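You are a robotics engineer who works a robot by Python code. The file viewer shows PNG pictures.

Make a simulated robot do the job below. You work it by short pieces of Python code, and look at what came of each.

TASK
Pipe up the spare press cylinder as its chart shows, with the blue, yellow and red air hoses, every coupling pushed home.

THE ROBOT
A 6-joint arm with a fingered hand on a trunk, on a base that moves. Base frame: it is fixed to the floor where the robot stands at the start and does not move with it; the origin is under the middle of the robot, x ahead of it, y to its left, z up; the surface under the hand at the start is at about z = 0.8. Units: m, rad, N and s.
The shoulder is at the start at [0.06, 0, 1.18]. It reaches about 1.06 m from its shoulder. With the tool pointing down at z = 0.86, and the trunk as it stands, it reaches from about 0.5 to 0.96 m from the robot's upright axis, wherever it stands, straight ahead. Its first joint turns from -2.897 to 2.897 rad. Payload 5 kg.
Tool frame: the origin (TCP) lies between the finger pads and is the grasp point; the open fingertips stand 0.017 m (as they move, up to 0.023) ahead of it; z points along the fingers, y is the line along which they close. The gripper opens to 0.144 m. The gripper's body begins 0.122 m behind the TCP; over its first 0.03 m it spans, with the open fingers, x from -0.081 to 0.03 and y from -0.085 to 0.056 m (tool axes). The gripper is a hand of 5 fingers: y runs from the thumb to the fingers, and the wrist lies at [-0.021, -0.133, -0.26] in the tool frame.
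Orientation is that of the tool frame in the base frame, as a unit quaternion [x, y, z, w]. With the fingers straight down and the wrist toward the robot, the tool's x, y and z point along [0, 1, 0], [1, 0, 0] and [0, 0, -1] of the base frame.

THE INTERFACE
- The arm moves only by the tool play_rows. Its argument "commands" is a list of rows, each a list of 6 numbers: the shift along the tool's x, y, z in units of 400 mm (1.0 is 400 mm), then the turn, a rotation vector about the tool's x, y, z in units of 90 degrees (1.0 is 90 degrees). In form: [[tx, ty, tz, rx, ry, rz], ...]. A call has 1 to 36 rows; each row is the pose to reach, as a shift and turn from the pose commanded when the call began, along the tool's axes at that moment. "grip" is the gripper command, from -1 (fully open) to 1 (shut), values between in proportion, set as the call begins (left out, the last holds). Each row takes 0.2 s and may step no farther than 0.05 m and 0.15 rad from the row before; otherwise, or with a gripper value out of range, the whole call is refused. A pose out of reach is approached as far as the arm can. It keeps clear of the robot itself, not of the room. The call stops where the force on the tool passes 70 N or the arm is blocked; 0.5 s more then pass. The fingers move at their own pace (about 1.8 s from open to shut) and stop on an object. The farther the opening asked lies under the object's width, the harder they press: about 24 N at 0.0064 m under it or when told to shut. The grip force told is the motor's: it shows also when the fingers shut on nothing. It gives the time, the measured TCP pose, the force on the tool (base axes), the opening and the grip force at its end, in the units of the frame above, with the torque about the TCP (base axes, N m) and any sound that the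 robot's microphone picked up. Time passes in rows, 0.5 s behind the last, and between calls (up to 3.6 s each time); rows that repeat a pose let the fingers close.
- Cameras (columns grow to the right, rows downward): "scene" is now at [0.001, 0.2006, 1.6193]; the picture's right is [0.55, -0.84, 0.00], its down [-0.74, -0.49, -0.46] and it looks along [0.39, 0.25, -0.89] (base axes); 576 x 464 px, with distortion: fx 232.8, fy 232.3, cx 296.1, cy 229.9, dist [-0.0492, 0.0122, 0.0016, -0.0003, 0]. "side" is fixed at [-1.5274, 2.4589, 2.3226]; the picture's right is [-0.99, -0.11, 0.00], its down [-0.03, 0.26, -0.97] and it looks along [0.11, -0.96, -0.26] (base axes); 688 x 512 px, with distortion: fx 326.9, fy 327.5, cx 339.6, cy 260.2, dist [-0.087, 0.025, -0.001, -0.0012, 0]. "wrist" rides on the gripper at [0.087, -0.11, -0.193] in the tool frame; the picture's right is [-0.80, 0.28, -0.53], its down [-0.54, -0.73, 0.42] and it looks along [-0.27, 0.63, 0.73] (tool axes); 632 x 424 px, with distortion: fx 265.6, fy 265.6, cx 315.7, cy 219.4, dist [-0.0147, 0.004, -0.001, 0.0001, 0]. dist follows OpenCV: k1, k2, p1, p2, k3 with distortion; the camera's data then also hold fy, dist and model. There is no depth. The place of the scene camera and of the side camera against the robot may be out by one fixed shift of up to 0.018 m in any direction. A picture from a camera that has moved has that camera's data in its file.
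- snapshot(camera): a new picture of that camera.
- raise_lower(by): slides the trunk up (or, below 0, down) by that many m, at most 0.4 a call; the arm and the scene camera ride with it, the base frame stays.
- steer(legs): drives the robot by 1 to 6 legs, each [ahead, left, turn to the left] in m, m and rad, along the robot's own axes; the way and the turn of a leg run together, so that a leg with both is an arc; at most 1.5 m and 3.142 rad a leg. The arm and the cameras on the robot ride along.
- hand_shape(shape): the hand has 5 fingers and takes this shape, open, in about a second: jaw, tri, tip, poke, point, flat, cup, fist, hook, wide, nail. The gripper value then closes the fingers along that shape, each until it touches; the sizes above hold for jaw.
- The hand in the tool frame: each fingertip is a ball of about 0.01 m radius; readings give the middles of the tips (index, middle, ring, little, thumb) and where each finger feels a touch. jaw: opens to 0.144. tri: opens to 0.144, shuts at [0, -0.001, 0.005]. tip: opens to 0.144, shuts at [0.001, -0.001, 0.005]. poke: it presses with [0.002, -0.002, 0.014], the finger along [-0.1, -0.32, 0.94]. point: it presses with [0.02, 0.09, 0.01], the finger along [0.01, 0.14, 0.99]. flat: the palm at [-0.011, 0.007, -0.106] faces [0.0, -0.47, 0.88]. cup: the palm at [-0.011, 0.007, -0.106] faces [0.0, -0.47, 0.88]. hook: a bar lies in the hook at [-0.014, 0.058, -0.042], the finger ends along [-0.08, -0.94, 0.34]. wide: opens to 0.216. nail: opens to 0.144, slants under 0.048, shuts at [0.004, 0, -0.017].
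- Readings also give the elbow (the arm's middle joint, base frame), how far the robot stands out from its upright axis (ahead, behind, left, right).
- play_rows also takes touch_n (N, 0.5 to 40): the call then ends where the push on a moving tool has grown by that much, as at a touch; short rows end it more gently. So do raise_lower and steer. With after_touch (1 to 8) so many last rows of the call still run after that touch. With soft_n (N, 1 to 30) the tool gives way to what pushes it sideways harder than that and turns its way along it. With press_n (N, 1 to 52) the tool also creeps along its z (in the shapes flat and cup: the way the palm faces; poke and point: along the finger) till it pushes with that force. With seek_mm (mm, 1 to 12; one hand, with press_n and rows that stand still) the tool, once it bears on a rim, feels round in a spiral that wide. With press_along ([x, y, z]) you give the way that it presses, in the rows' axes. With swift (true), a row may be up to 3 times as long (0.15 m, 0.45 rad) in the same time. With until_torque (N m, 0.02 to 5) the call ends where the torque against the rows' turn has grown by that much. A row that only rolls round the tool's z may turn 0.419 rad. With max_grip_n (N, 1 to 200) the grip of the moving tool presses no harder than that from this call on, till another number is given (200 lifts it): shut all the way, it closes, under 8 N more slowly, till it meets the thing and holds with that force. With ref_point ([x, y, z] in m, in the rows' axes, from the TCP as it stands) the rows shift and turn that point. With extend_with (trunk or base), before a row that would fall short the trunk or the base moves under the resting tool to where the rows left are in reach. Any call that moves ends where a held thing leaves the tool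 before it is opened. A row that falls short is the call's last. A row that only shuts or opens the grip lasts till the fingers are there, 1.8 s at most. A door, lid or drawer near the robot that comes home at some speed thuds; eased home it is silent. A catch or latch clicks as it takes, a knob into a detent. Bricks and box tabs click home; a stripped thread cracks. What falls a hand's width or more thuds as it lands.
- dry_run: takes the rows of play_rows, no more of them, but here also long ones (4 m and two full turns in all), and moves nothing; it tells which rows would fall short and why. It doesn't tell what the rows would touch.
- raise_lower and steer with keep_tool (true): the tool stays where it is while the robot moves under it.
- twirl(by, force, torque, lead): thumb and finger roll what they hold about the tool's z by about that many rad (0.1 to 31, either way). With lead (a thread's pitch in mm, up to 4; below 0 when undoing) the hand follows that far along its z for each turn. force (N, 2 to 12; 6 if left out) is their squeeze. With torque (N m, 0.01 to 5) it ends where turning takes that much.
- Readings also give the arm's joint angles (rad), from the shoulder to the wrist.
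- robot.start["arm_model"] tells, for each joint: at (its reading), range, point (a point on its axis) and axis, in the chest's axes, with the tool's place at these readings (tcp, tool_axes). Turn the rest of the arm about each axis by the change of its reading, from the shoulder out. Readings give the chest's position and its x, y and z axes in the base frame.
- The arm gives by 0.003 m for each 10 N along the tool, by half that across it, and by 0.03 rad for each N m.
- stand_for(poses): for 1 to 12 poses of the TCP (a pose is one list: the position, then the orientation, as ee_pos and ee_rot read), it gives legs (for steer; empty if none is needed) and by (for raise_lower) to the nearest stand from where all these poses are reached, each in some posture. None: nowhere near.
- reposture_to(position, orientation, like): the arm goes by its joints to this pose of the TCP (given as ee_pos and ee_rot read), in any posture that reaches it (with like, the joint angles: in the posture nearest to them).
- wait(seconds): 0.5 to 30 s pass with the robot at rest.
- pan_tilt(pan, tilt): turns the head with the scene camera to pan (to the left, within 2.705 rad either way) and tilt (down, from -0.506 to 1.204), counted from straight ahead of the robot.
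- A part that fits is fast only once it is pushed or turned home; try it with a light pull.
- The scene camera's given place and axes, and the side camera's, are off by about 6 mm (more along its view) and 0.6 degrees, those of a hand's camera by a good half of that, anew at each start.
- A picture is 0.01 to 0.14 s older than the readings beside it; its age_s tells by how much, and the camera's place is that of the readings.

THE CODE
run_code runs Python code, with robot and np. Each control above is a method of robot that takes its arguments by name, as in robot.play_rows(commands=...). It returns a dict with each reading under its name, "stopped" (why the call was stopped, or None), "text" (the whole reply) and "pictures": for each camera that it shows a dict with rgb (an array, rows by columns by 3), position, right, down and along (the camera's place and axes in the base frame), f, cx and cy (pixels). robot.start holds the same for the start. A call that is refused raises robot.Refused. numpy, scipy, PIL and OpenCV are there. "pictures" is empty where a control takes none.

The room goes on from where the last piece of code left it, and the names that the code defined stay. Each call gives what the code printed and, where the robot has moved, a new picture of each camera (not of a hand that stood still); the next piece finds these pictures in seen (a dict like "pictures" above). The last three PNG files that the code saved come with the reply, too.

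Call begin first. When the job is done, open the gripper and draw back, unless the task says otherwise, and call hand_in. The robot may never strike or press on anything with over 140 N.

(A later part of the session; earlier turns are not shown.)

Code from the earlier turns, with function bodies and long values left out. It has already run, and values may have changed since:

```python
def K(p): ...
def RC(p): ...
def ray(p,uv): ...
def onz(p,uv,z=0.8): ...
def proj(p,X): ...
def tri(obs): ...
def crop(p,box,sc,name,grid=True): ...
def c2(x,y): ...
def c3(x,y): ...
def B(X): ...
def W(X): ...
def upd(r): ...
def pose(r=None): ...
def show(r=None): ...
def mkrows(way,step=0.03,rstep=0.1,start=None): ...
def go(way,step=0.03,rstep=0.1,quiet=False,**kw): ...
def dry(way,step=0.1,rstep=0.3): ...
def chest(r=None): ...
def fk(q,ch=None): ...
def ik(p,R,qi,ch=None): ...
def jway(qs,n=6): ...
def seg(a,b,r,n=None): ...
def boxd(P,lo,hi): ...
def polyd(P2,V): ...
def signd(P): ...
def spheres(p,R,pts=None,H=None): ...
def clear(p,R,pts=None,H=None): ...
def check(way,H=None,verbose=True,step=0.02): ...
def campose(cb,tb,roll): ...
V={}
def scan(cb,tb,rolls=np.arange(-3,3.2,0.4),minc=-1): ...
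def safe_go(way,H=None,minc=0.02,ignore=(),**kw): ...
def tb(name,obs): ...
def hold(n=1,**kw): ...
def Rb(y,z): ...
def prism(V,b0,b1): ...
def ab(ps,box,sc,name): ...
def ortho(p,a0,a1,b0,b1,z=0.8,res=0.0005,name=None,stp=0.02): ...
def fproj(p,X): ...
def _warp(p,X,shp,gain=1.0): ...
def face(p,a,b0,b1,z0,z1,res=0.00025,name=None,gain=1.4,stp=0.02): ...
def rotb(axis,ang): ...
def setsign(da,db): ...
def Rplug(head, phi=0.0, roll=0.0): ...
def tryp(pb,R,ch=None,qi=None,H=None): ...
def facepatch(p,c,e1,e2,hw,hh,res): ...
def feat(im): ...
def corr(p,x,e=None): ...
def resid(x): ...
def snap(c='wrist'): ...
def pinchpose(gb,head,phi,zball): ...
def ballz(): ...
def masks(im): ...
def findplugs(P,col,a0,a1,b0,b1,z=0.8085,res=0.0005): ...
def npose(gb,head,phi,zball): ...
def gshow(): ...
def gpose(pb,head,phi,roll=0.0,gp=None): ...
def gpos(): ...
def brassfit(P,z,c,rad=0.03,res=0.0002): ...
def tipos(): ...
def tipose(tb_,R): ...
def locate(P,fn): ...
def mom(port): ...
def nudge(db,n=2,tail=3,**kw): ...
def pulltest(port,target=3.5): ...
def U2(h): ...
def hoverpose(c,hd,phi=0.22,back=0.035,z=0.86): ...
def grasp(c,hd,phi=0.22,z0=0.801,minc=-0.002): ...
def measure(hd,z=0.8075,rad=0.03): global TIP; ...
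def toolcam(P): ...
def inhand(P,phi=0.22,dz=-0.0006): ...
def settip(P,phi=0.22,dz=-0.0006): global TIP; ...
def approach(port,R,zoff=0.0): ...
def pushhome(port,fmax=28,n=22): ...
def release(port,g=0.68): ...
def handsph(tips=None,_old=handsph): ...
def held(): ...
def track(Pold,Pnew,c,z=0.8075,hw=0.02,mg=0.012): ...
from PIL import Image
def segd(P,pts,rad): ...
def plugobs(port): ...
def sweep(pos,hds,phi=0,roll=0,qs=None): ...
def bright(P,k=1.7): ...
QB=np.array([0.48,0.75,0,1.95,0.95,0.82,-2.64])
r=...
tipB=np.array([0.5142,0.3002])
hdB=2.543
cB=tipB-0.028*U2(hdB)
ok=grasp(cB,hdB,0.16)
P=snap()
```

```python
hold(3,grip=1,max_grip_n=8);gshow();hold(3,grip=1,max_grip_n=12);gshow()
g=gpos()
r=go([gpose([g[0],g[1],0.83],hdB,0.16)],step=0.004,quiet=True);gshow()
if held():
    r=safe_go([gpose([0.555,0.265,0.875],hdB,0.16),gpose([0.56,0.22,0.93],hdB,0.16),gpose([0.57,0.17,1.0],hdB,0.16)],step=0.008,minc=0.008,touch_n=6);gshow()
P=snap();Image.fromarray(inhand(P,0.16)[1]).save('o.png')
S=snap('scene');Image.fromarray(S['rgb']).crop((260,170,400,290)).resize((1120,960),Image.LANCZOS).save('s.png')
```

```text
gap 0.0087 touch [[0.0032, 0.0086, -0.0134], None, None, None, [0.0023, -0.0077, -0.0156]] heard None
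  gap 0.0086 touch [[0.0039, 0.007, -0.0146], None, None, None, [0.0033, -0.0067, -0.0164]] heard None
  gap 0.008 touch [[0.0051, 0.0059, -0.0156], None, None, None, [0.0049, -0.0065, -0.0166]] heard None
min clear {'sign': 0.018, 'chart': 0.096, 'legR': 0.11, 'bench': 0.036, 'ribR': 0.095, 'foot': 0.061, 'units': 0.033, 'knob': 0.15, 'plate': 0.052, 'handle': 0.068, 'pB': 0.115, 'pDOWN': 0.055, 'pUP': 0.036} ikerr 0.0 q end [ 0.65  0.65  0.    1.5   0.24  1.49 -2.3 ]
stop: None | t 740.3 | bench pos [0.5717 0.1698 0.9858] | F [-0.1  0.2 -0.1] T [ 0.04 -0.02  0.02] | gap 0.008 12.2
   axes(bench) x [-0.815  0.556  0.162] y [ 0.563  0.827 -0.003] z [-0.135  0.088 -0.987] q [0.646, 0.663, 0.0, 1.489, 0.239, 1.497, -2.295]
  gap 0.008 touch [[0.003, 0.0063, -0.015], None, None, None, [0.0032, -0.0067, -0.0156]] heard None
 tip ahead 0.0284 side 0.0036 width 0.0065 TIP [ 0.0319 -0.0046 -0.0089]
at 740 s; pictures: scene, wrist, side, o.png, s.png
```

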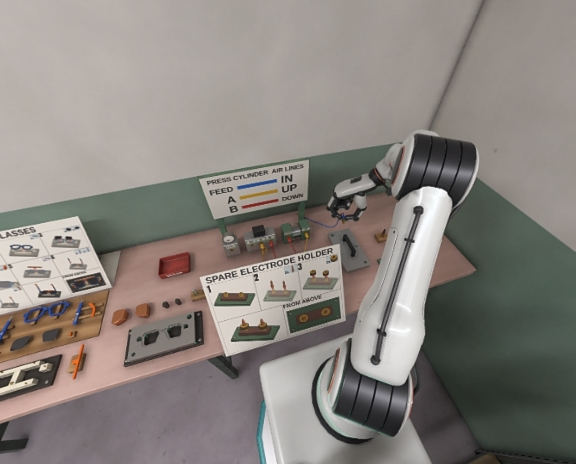

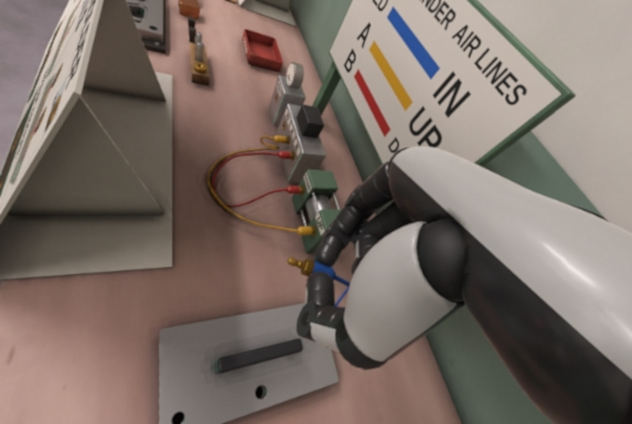

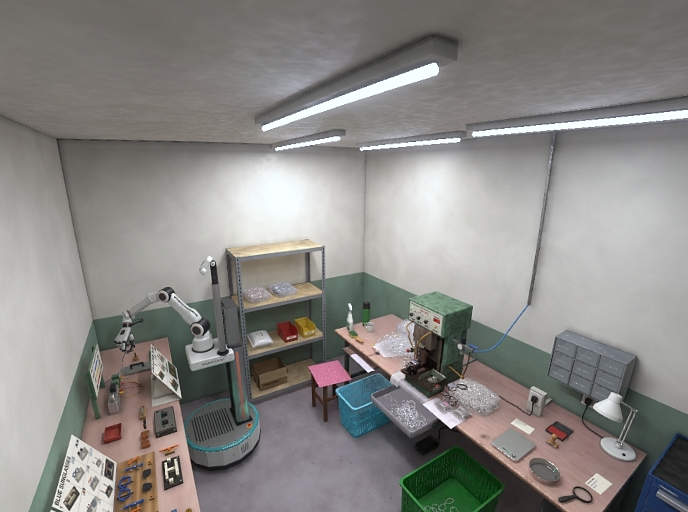

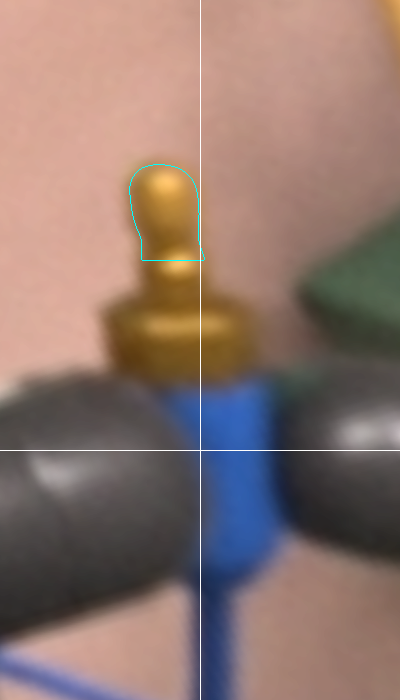

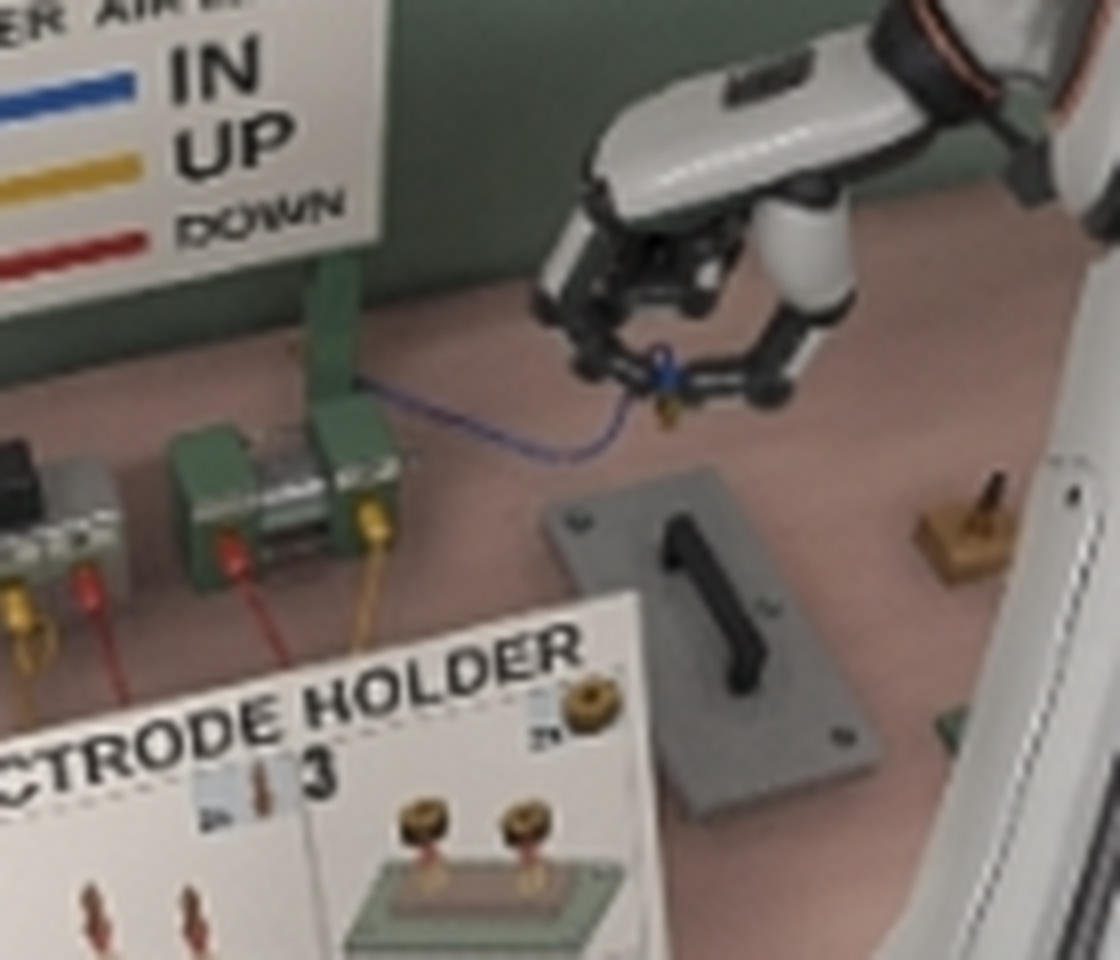

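```python
r=safe_go([gpose([0.585,0.10,1.06],2.3,0.16),gpose([0.60,0.09,1.16],1.9,0.16)],step=0.008,rstep=0.04,minc=0.02,touch_n=4);gshow()
S=snap('scene');Image.fromarray(S['rgb']).crop((260,150,420,290)).resize((1120,980),Image.LANCZOS).save('s.png')
```

```text
min clear {'chart': 0.125, 'handle': 0.145} ikerr 0.0 q end [ 0.75  0.45  0.    1.41  0.3   1.38 -1.66]
stop: None | t 748.5 | bench pos [0.6019 0.0885 1.1463] | F [-0.1 -0.9  0. ] T [0.   0.   0.01] | gap 0.0077 12.4
   axes(bench) x [-0.321  0.934  0.159] y [0.946 0.324 0.01 ] z [-0.042  0.154 -0.987] q [0.754, 0.456, 0.0, 1.403, 0.314, 1.384, -1.669]
  gap 0.0077 touch [[0.0041, 0.0054, -0.0141], None, None, None, [0.0039, -0.0074, -0.0159]] heard None
at 749 s; pictures: scene, wrist, side, s.png
```

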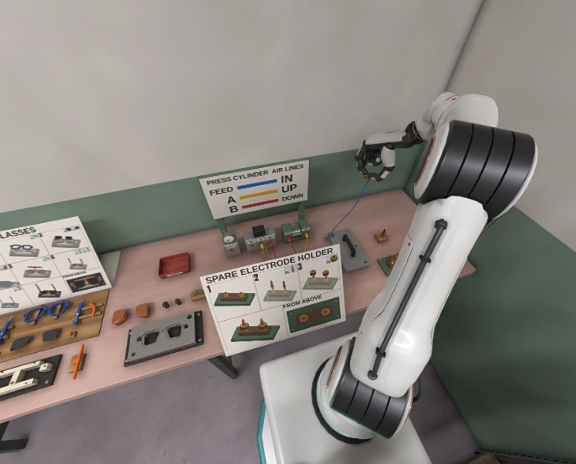

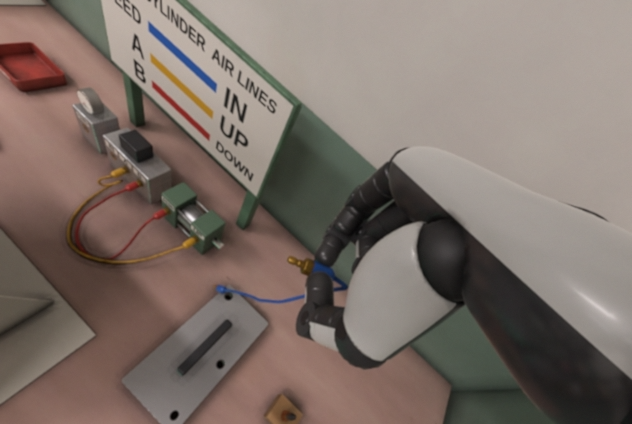

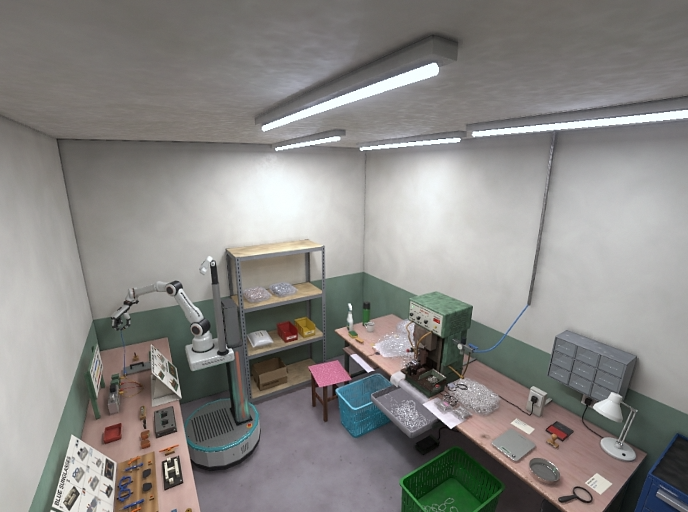

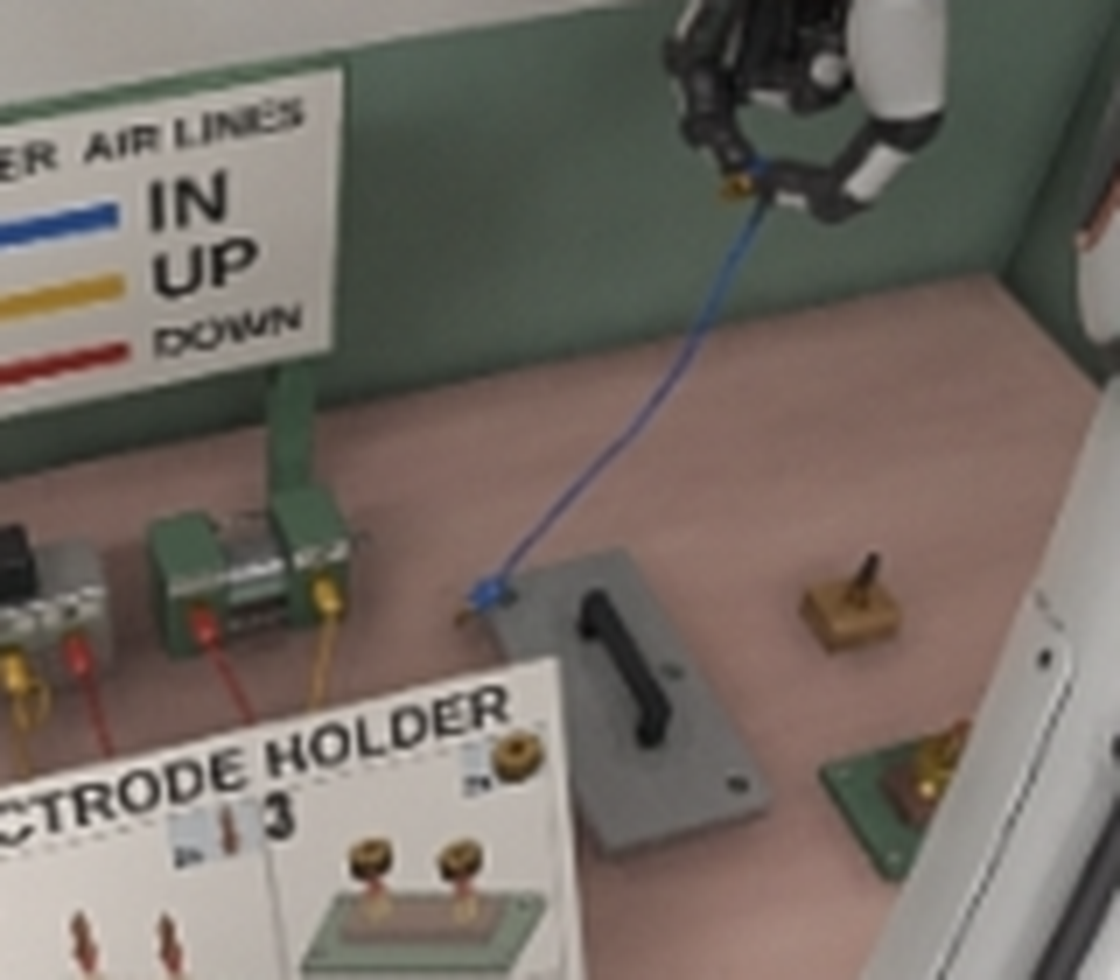

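```python
r=safe_go([gpose([0.61,0.14,1.22],1.5,0.16),gpose([0.60,0.17,1.29],0.8,0.16),gpose([0.60,0.20,1.30],0.0,0.16)],step=0.01,rstep=0.06,minc=0.02);gshow()
upd(robot.wait(seconds=1.5))
S=snap('scene');Image.fromarray(S['rgb']).crop((240,110,420,290)).resize((1080,1080),Image.LANCZOS).save('s.png')
P=snap();Image.fromarray(P['rgb']).resize((1264,848),Image.LANCZOS).save('w.png')
```

```text
min clear {'chart': 0.146} ikerr 0.0 q end [ 0.12  0.08  0.    1.55 -1.11  1.58  1.15]
stop: None | t 756.6 | bench pos [0.5982 0.2    1.2847] | F [ 0.1  0.6 -1.2] T [0.01 0.02 0.  ] | gap 0.0076 11.7
   axes(bench) x [0.987 0.004 0.159] y [ 0.003 -1.     0.004] z [ 0.159 -0.003 -0.987] q [0.126, 0.086, 0.0, 1.553, -1.11, 1.566, 1.145]
  gap 0.0076 touch [[0.0034, 0.0062, -0.0139], None, None, None, [0.0034, -0.0066, -0.0159]] heard None
at 758 s; pictures: scene, wrist, side, s.png, w.png
```

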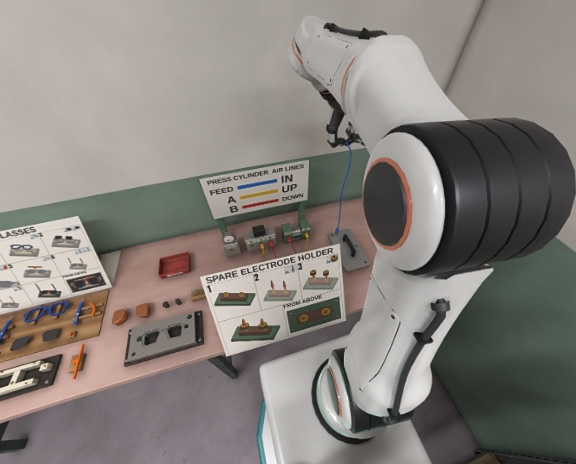

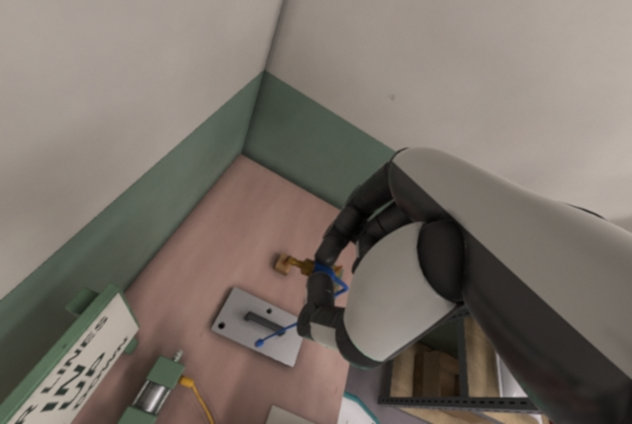

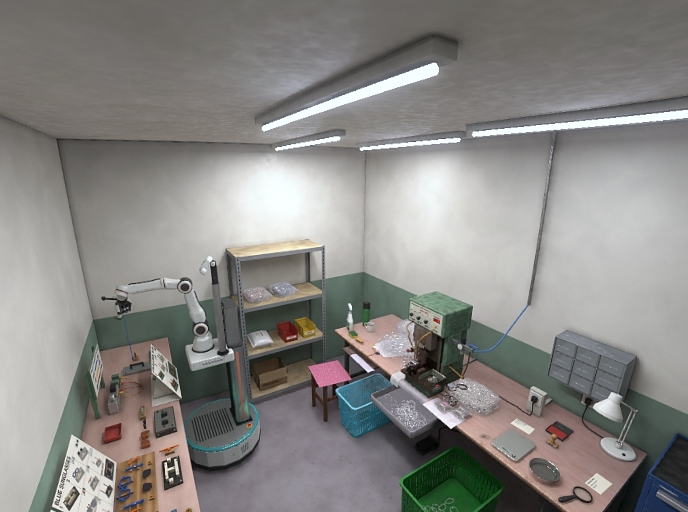

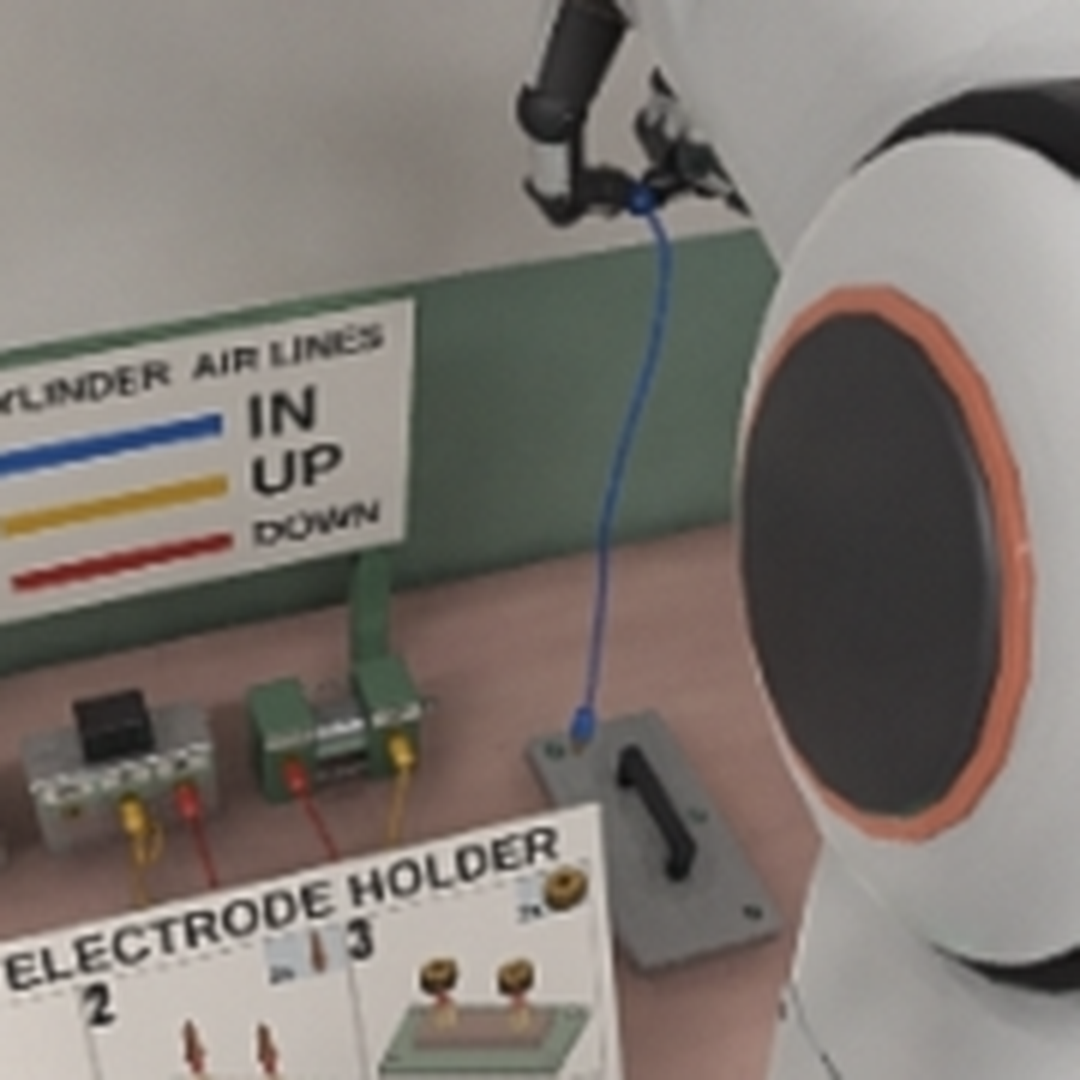

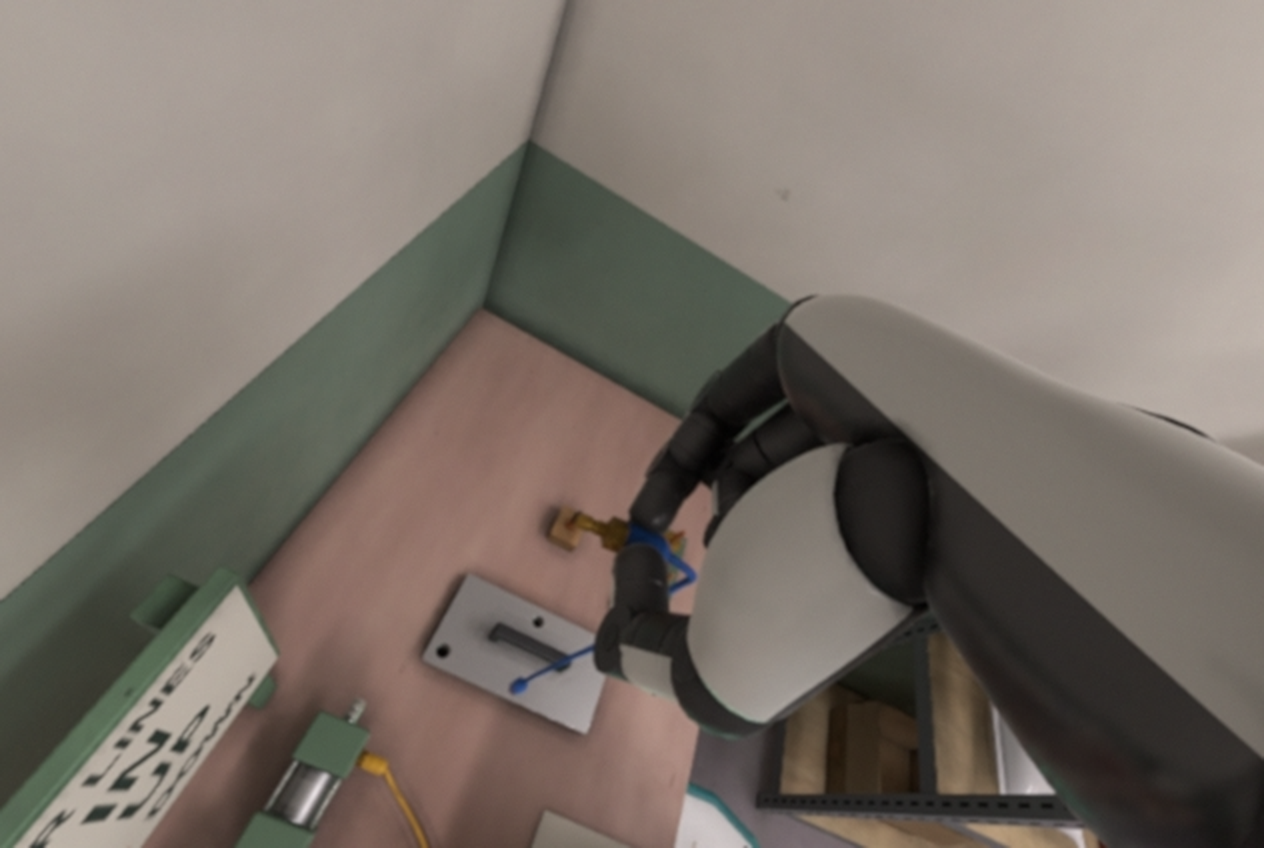

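```python
try:
    print(tri([(S,(336.7,229.8)),(P,(258.5,342.5))]))
except Exception as e: print(e)
r=safe_go([gpose([0.60,0.35,1.30],0,0.16),gpose([0.61,0.55,1.30],0,0.16),gpose([0.615,0.67,1.28],0,0.16)],step=0.015,minc=0.02);gshow()
upd(robot.wait(seconds=2))
S=snap('scene');Image.fromarray(S['rgb']).crop((140,110,320,320)).resize((900,1050),Image.LANCZOS).save('s.png')
P=snap();Image.fromarray(P['rgb']).resize((1264,848),Image.LANCZOS).save('w.png')
```

```text
(array([0.3296, 0.4949, 0.9447]), [array([-0.7,  0.1]), array([ 1. , -1.2])])
min clear {} ikerr 0.0 q end [-0.7   0.62  0.    0.87 -1.62  2.52  1.18]
stop: None | t 765.7 | bench pos [0.617  0.669  1.2679] | F [-0.1 -0.3 -0.8] T [-0.   -0.02 -0.01] | gap 0.0076 12.4
   axes(bench) x [ 0.988 -0.005  0.158] y [-0.005 -1.     0.001] z [ 0.158 -0.001 -0.988] q [-0.684, 0.628, 0.0, 0.84, -1.635, 2.538, 1.152]
  gap 0.0076 touch [[0.0039, 0.006, -0.0141], None, None, None, [0.0041, -0.0069, -0.0156]] heard None
at 768 s; pictures: scene, wrist, side, s.png, w.png
```

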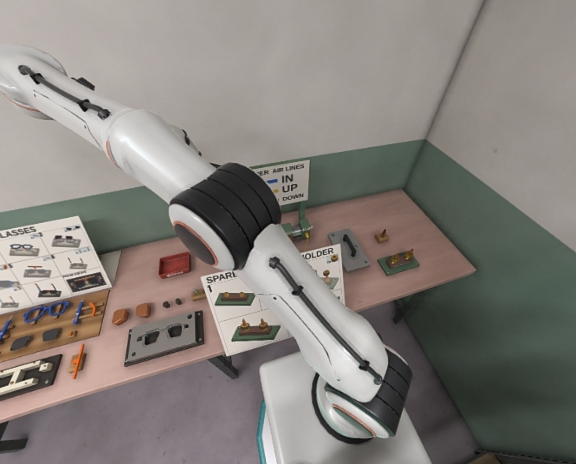

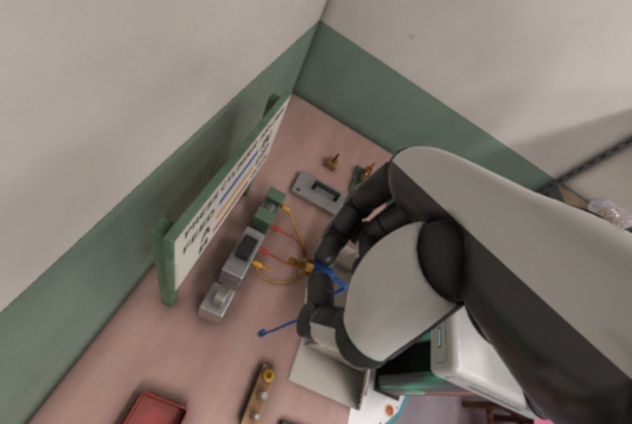

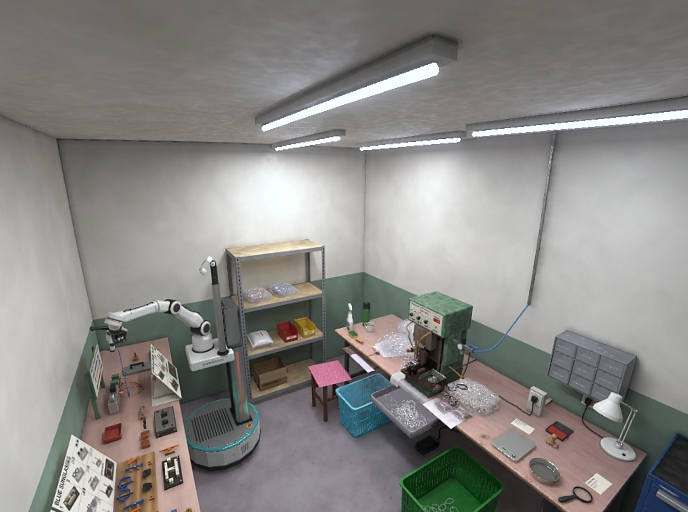

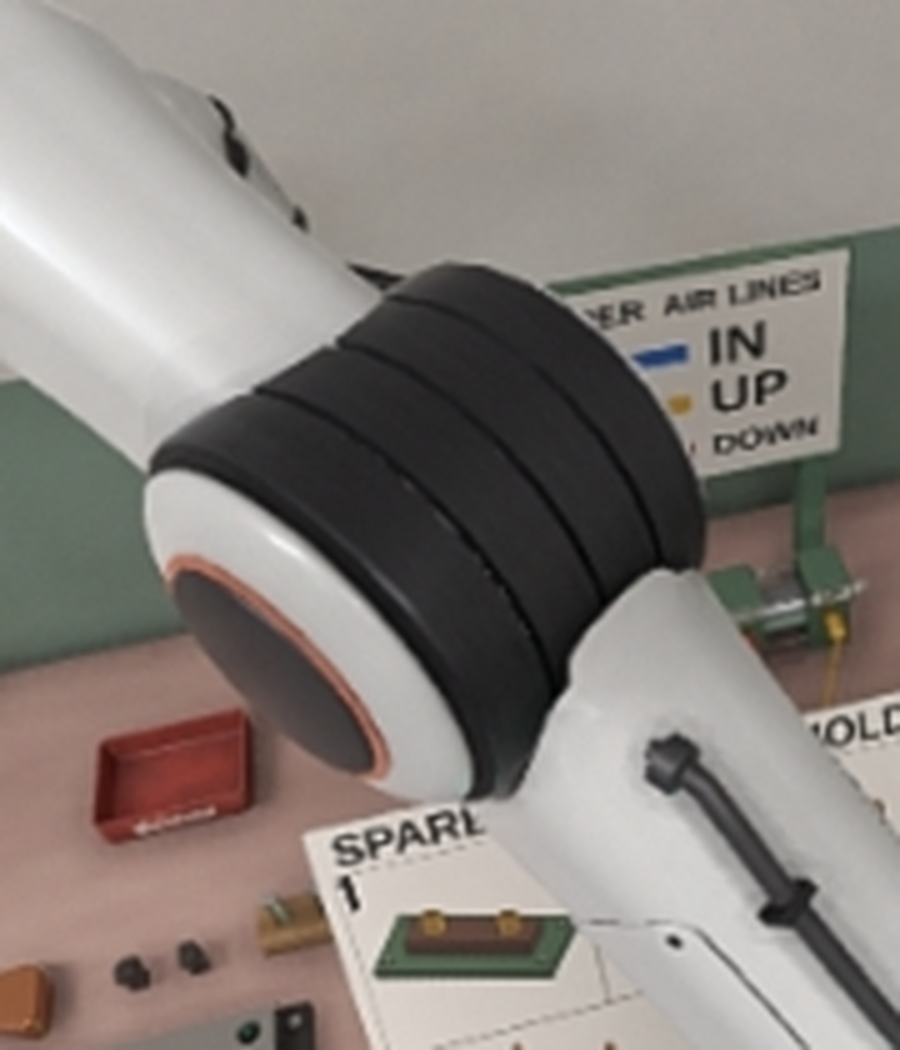

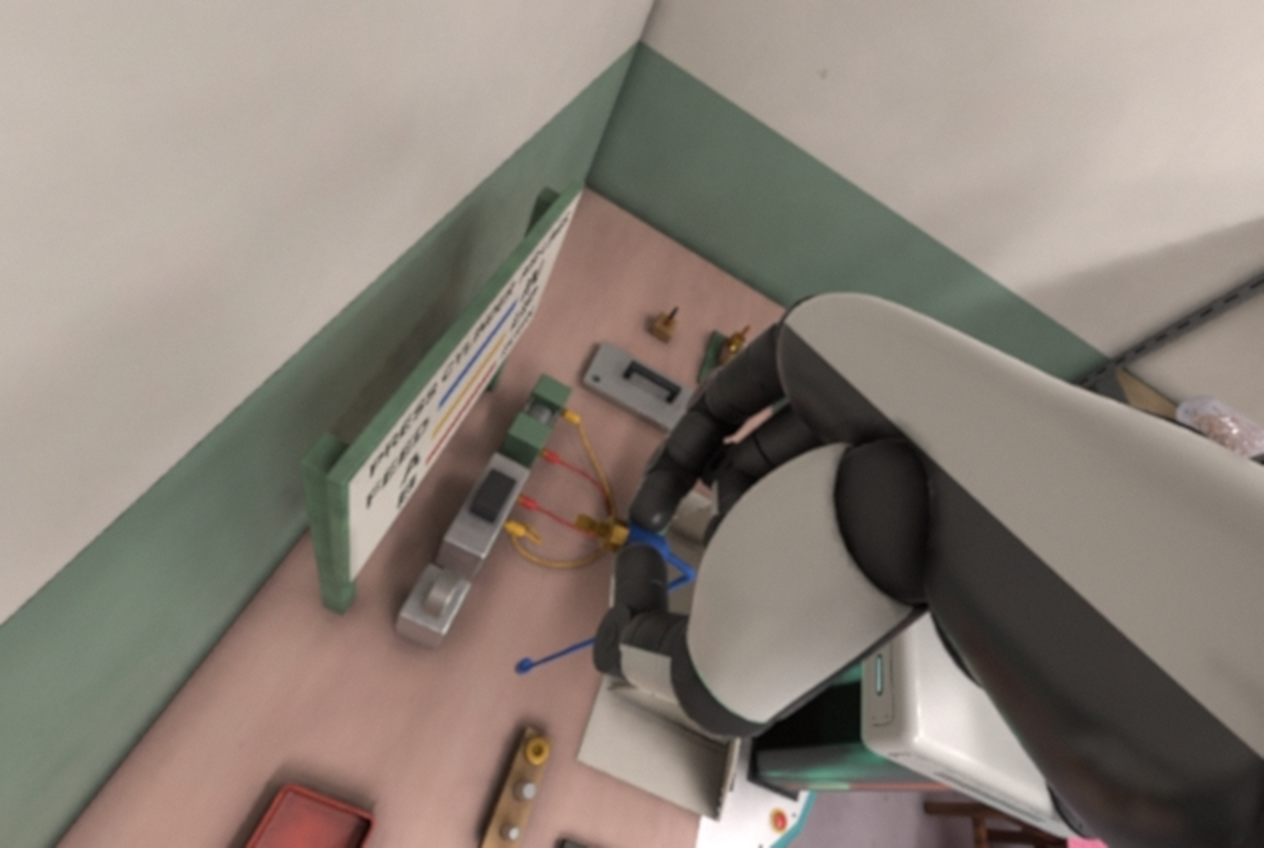

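```python
r=safe_go([gpose([0.66,0.662,1.235],0,0.16),gpose([0.665,0.66,1.195],0,0.16)],step=0.006,minc=0.015);gshow()
upd(robot.wait(seconds=1.5))
P1_=snap()
r=safe_go([gpose([0.66,0.66,1.18],0,0.16),gpose([0.61,0.655,1.155],0,0.16),gpose([0.565,0.645,1.115],0,0.16)],step=0.006,minc=0.015);gshow()
P=snap();Image.fromarray(P['rgb']).resize((1264,848),Image.LANCZOS).save('w.png')
i1=ortho(P1_,0.44,0.72,0.46,0.78,0.8078,0.0005,None,0.02);i2=ortho(P,0.44,0.72,0.46,0.78,0.8078,0.0005,None,0.02)
o=Image.new('RGB',(i1.size[0]*2,i1.size[1]));o.paste(i1,(0,0));o.paste(i2,(i1.size[0],0));o.save('o.png')
```

```text
min clear {'chart': 0.084, 'wall': 0.11} ikerr 0.0 q end [-0.63  0.72  0.    0.9  -1.41  2.24  1.41]
stop: None | t 773.5 | bench pos [0.6635 0.6592 1.1777] | F [ 0.2 -0.1 -0.7] T [ 0.03 -0.01  0.01] | gap 0.0075 12.0
   axes(bench) x [ 0.988 -0.005  0.158] y [-0.005 -1.     0.001] z [ 0.158 -0.001 -0.988] q [-0.628, 0.714, 0.0, 0.922, -1.398, 2.225, 1.424]
  gap 0.0075 touch [[0.0044, 0.0065, -0.0138], None, None, None, [0.0032, -0.0066, -0.0159]] heard None
min clear {'sign': 0.1, 'chart': 0.085, 'wall': 0.115, 'ribL': 0.127} ikerr 0.0 q end [-0.71  0.46  0.    1.5  -1.17  1.87  1.87]
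stop: None | t 780.3 | bench pos [0.5617 0.6414 1.1011] | F [-0.9  0.3  0. ] T [ 0.   -0.01  0.01] | gap 0.0075 11.8
   axes(bench) x [0.987 0.004 0.158] y [ 0.004 -1.    -0.001] z [ 0.158  0.001 -0.987] q [-0.709, 0.452, 0.0, 1.52, -1.161, 1.862, 1.869]
  gap 0.0075 touch [[0.0038, 0.0062, -0.0144], None, None, None, [0.0037, -0.0076, -0.0162]] heard None
at 780 s; pictures: scene, wrist, side, w.png, o.png
```

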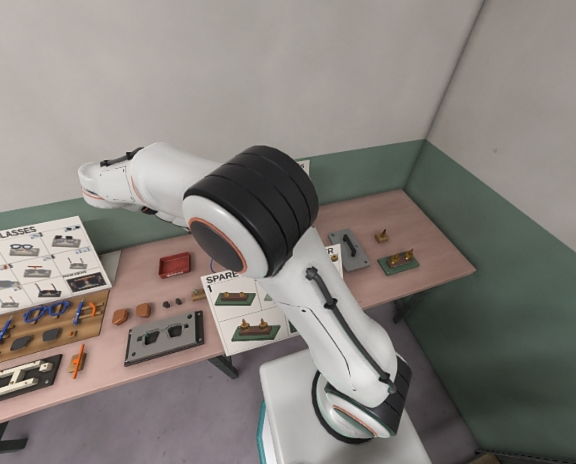

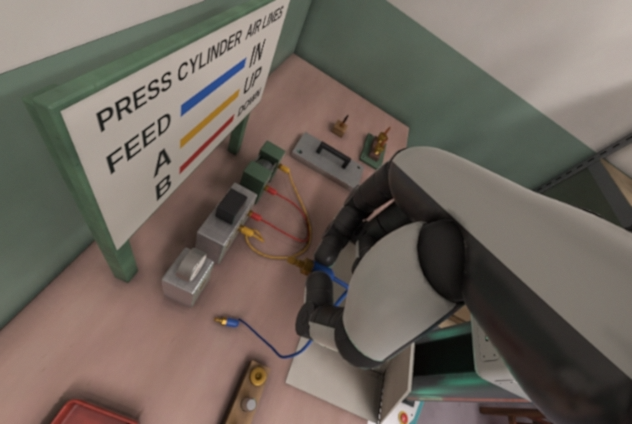

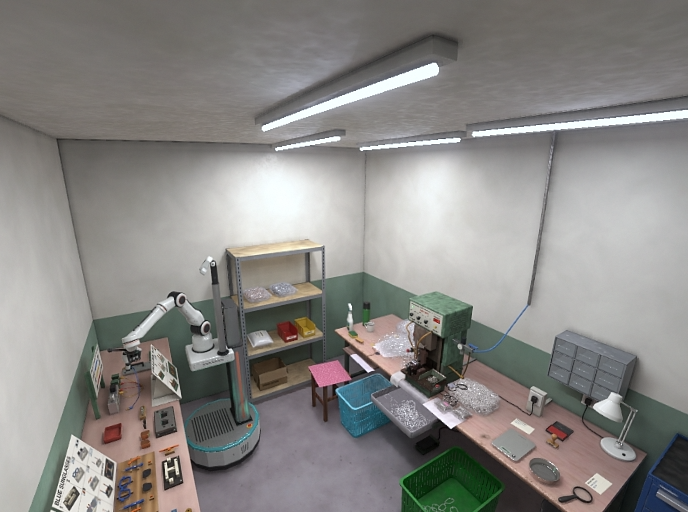

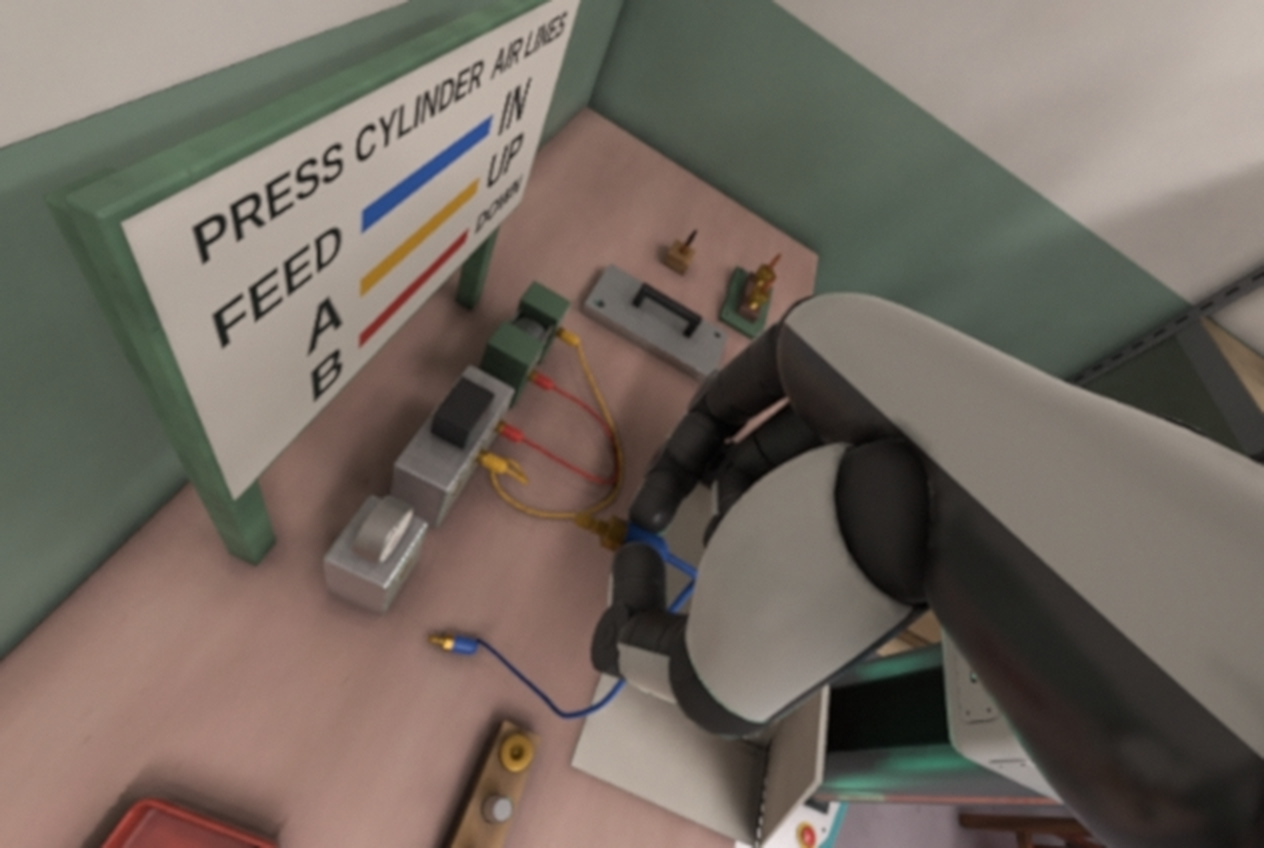

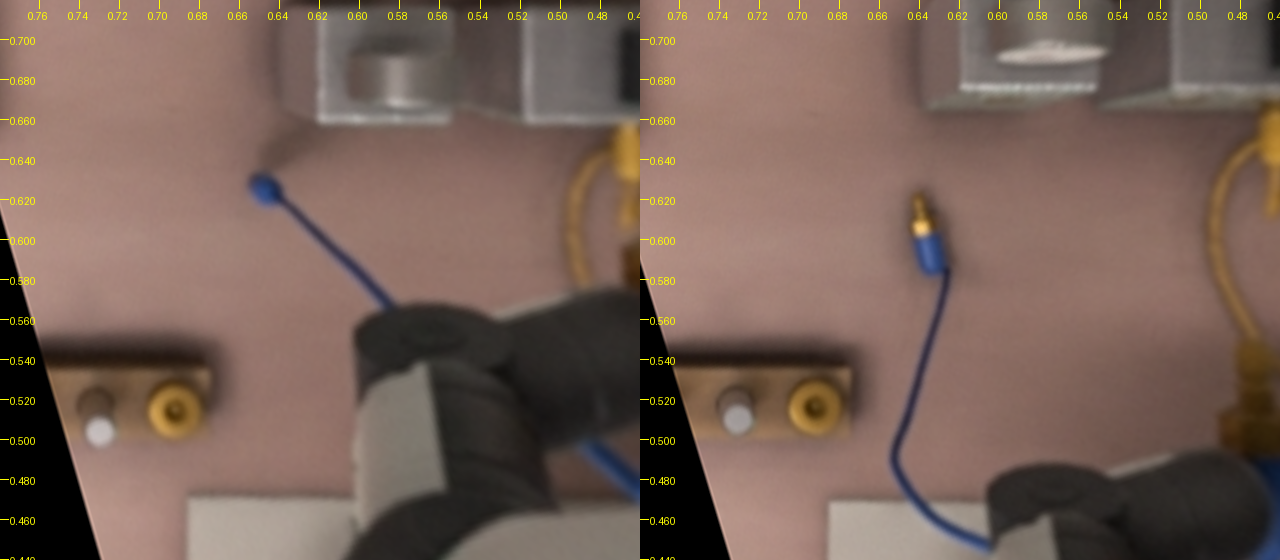

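```python
r=safe_go([gpose([0.57,0.57,1.03],0,0.16),gpose([0.595,0.535,0.94],0,0.16,-0.1),gpose([0.605,0.528,0.885],0,0.16,-0.2)],step=0.009,minc=0.01);gshow()
P=snap();Image.fromarray(P['rgb']).resize((1264,848),Image.LANCZOS).save('w.png')
Image.fromarray(inhand(P,0.16)[1]).save('o.png')
```

```text
min clear {'sign': 0.053, 'chart': 0.069, 'legL': 0.112, 'bench': 0.071, 'ribL': 0.075, 'foot': 0.122, 'units': 0.047, 'knob': 0.055, 'gauge': 0.058, 'wood': 0.096, 'pB': 0.064, 'pDOWN': 0.115, 'pA': 0.042} ikerr 0.0 q end [-0.57  0.83  0.    1.63 -1.25  1.48  2.27]
stop: None | t 789.7 | bench pos [0.6043 0.526  0.8701] | F [-0.1  0.1  0. ] T [-0.02  0.   -0.01] | gap 0.0078 12.0
   axes(bench) x [0.987 0.027 0.16 ] y [-0.005 -0.981  0.194] z [ 0.162 -0.192 -0.968] q [-0.569, 0.829, 0.0, 1.632, -1.248, 1.471, 2.271]
  gap 0.0078 touch [[0.0035, 0.0065, -0.0142], None, None, None, [0.0043, -0.007, -0.0152]] heard None
 tip ahead 0.045 side -0.0014 width 0.0158 TIP [ 0.0483  0.0004 -0.0062]
at 790 s; pictures: scene, wrist, side, w.png, o.png
```

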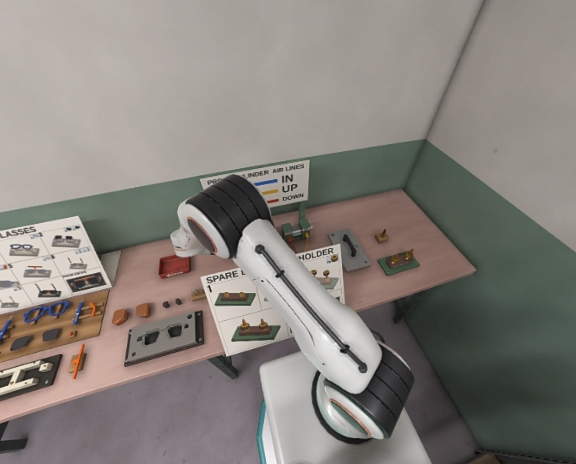

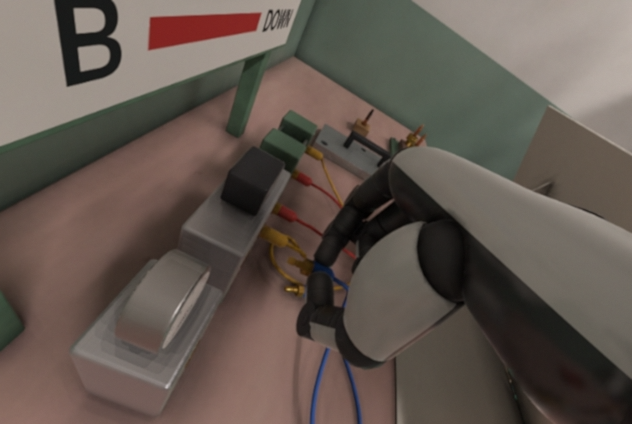

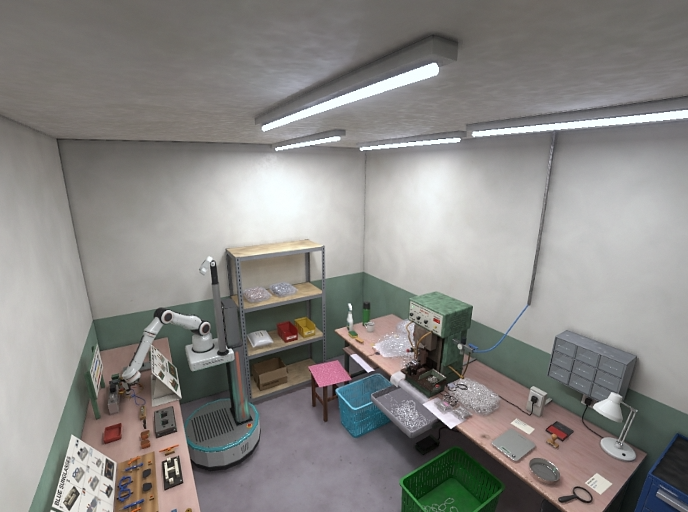

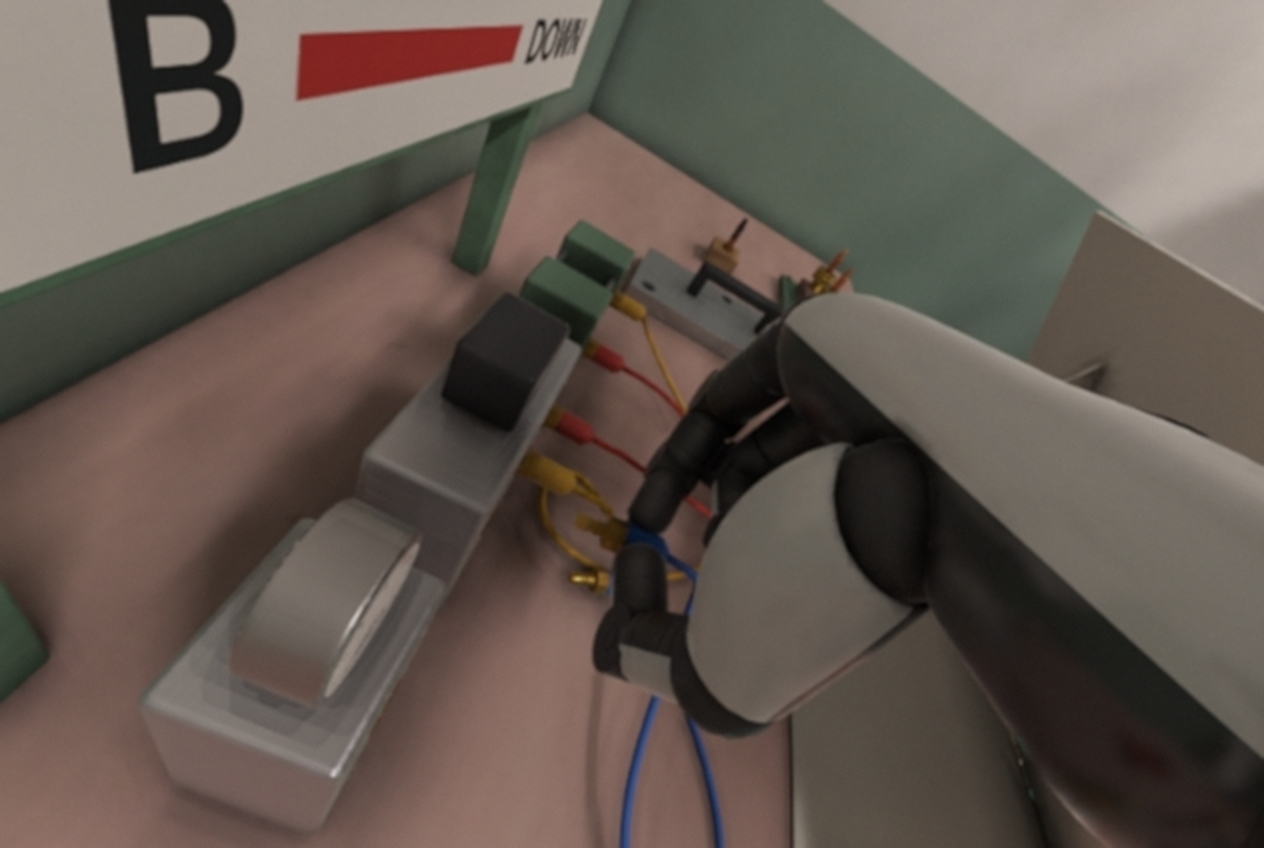

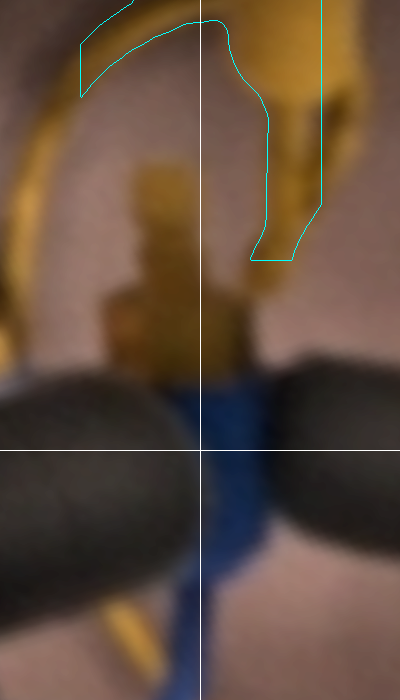

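```python
P2_=snap()
i1=ortho(bright(P,1.4),0.46,0.72,0.42,0.74,0.8078,0.0005,None,0.02);i2=ortho(bright(P2_,1.4),0.46,0.72,0.42,0.74,0.8078,0.0005,None,0.02)
o=Image.new('RGB',(i1.size[0]*2,i1.size[1]));o.paste(i1,(0,0));o.paste(i2,(i1.size[0],0));o.save('o.png')
Sd=snap('side');Image.fromarray(Sd['rgb']).crop((85,350,185,450)).resize((1000,1000),Image.LANCZOS).save('s.png')
```

```text
at 790 s; pictures: o.png, s.png
```

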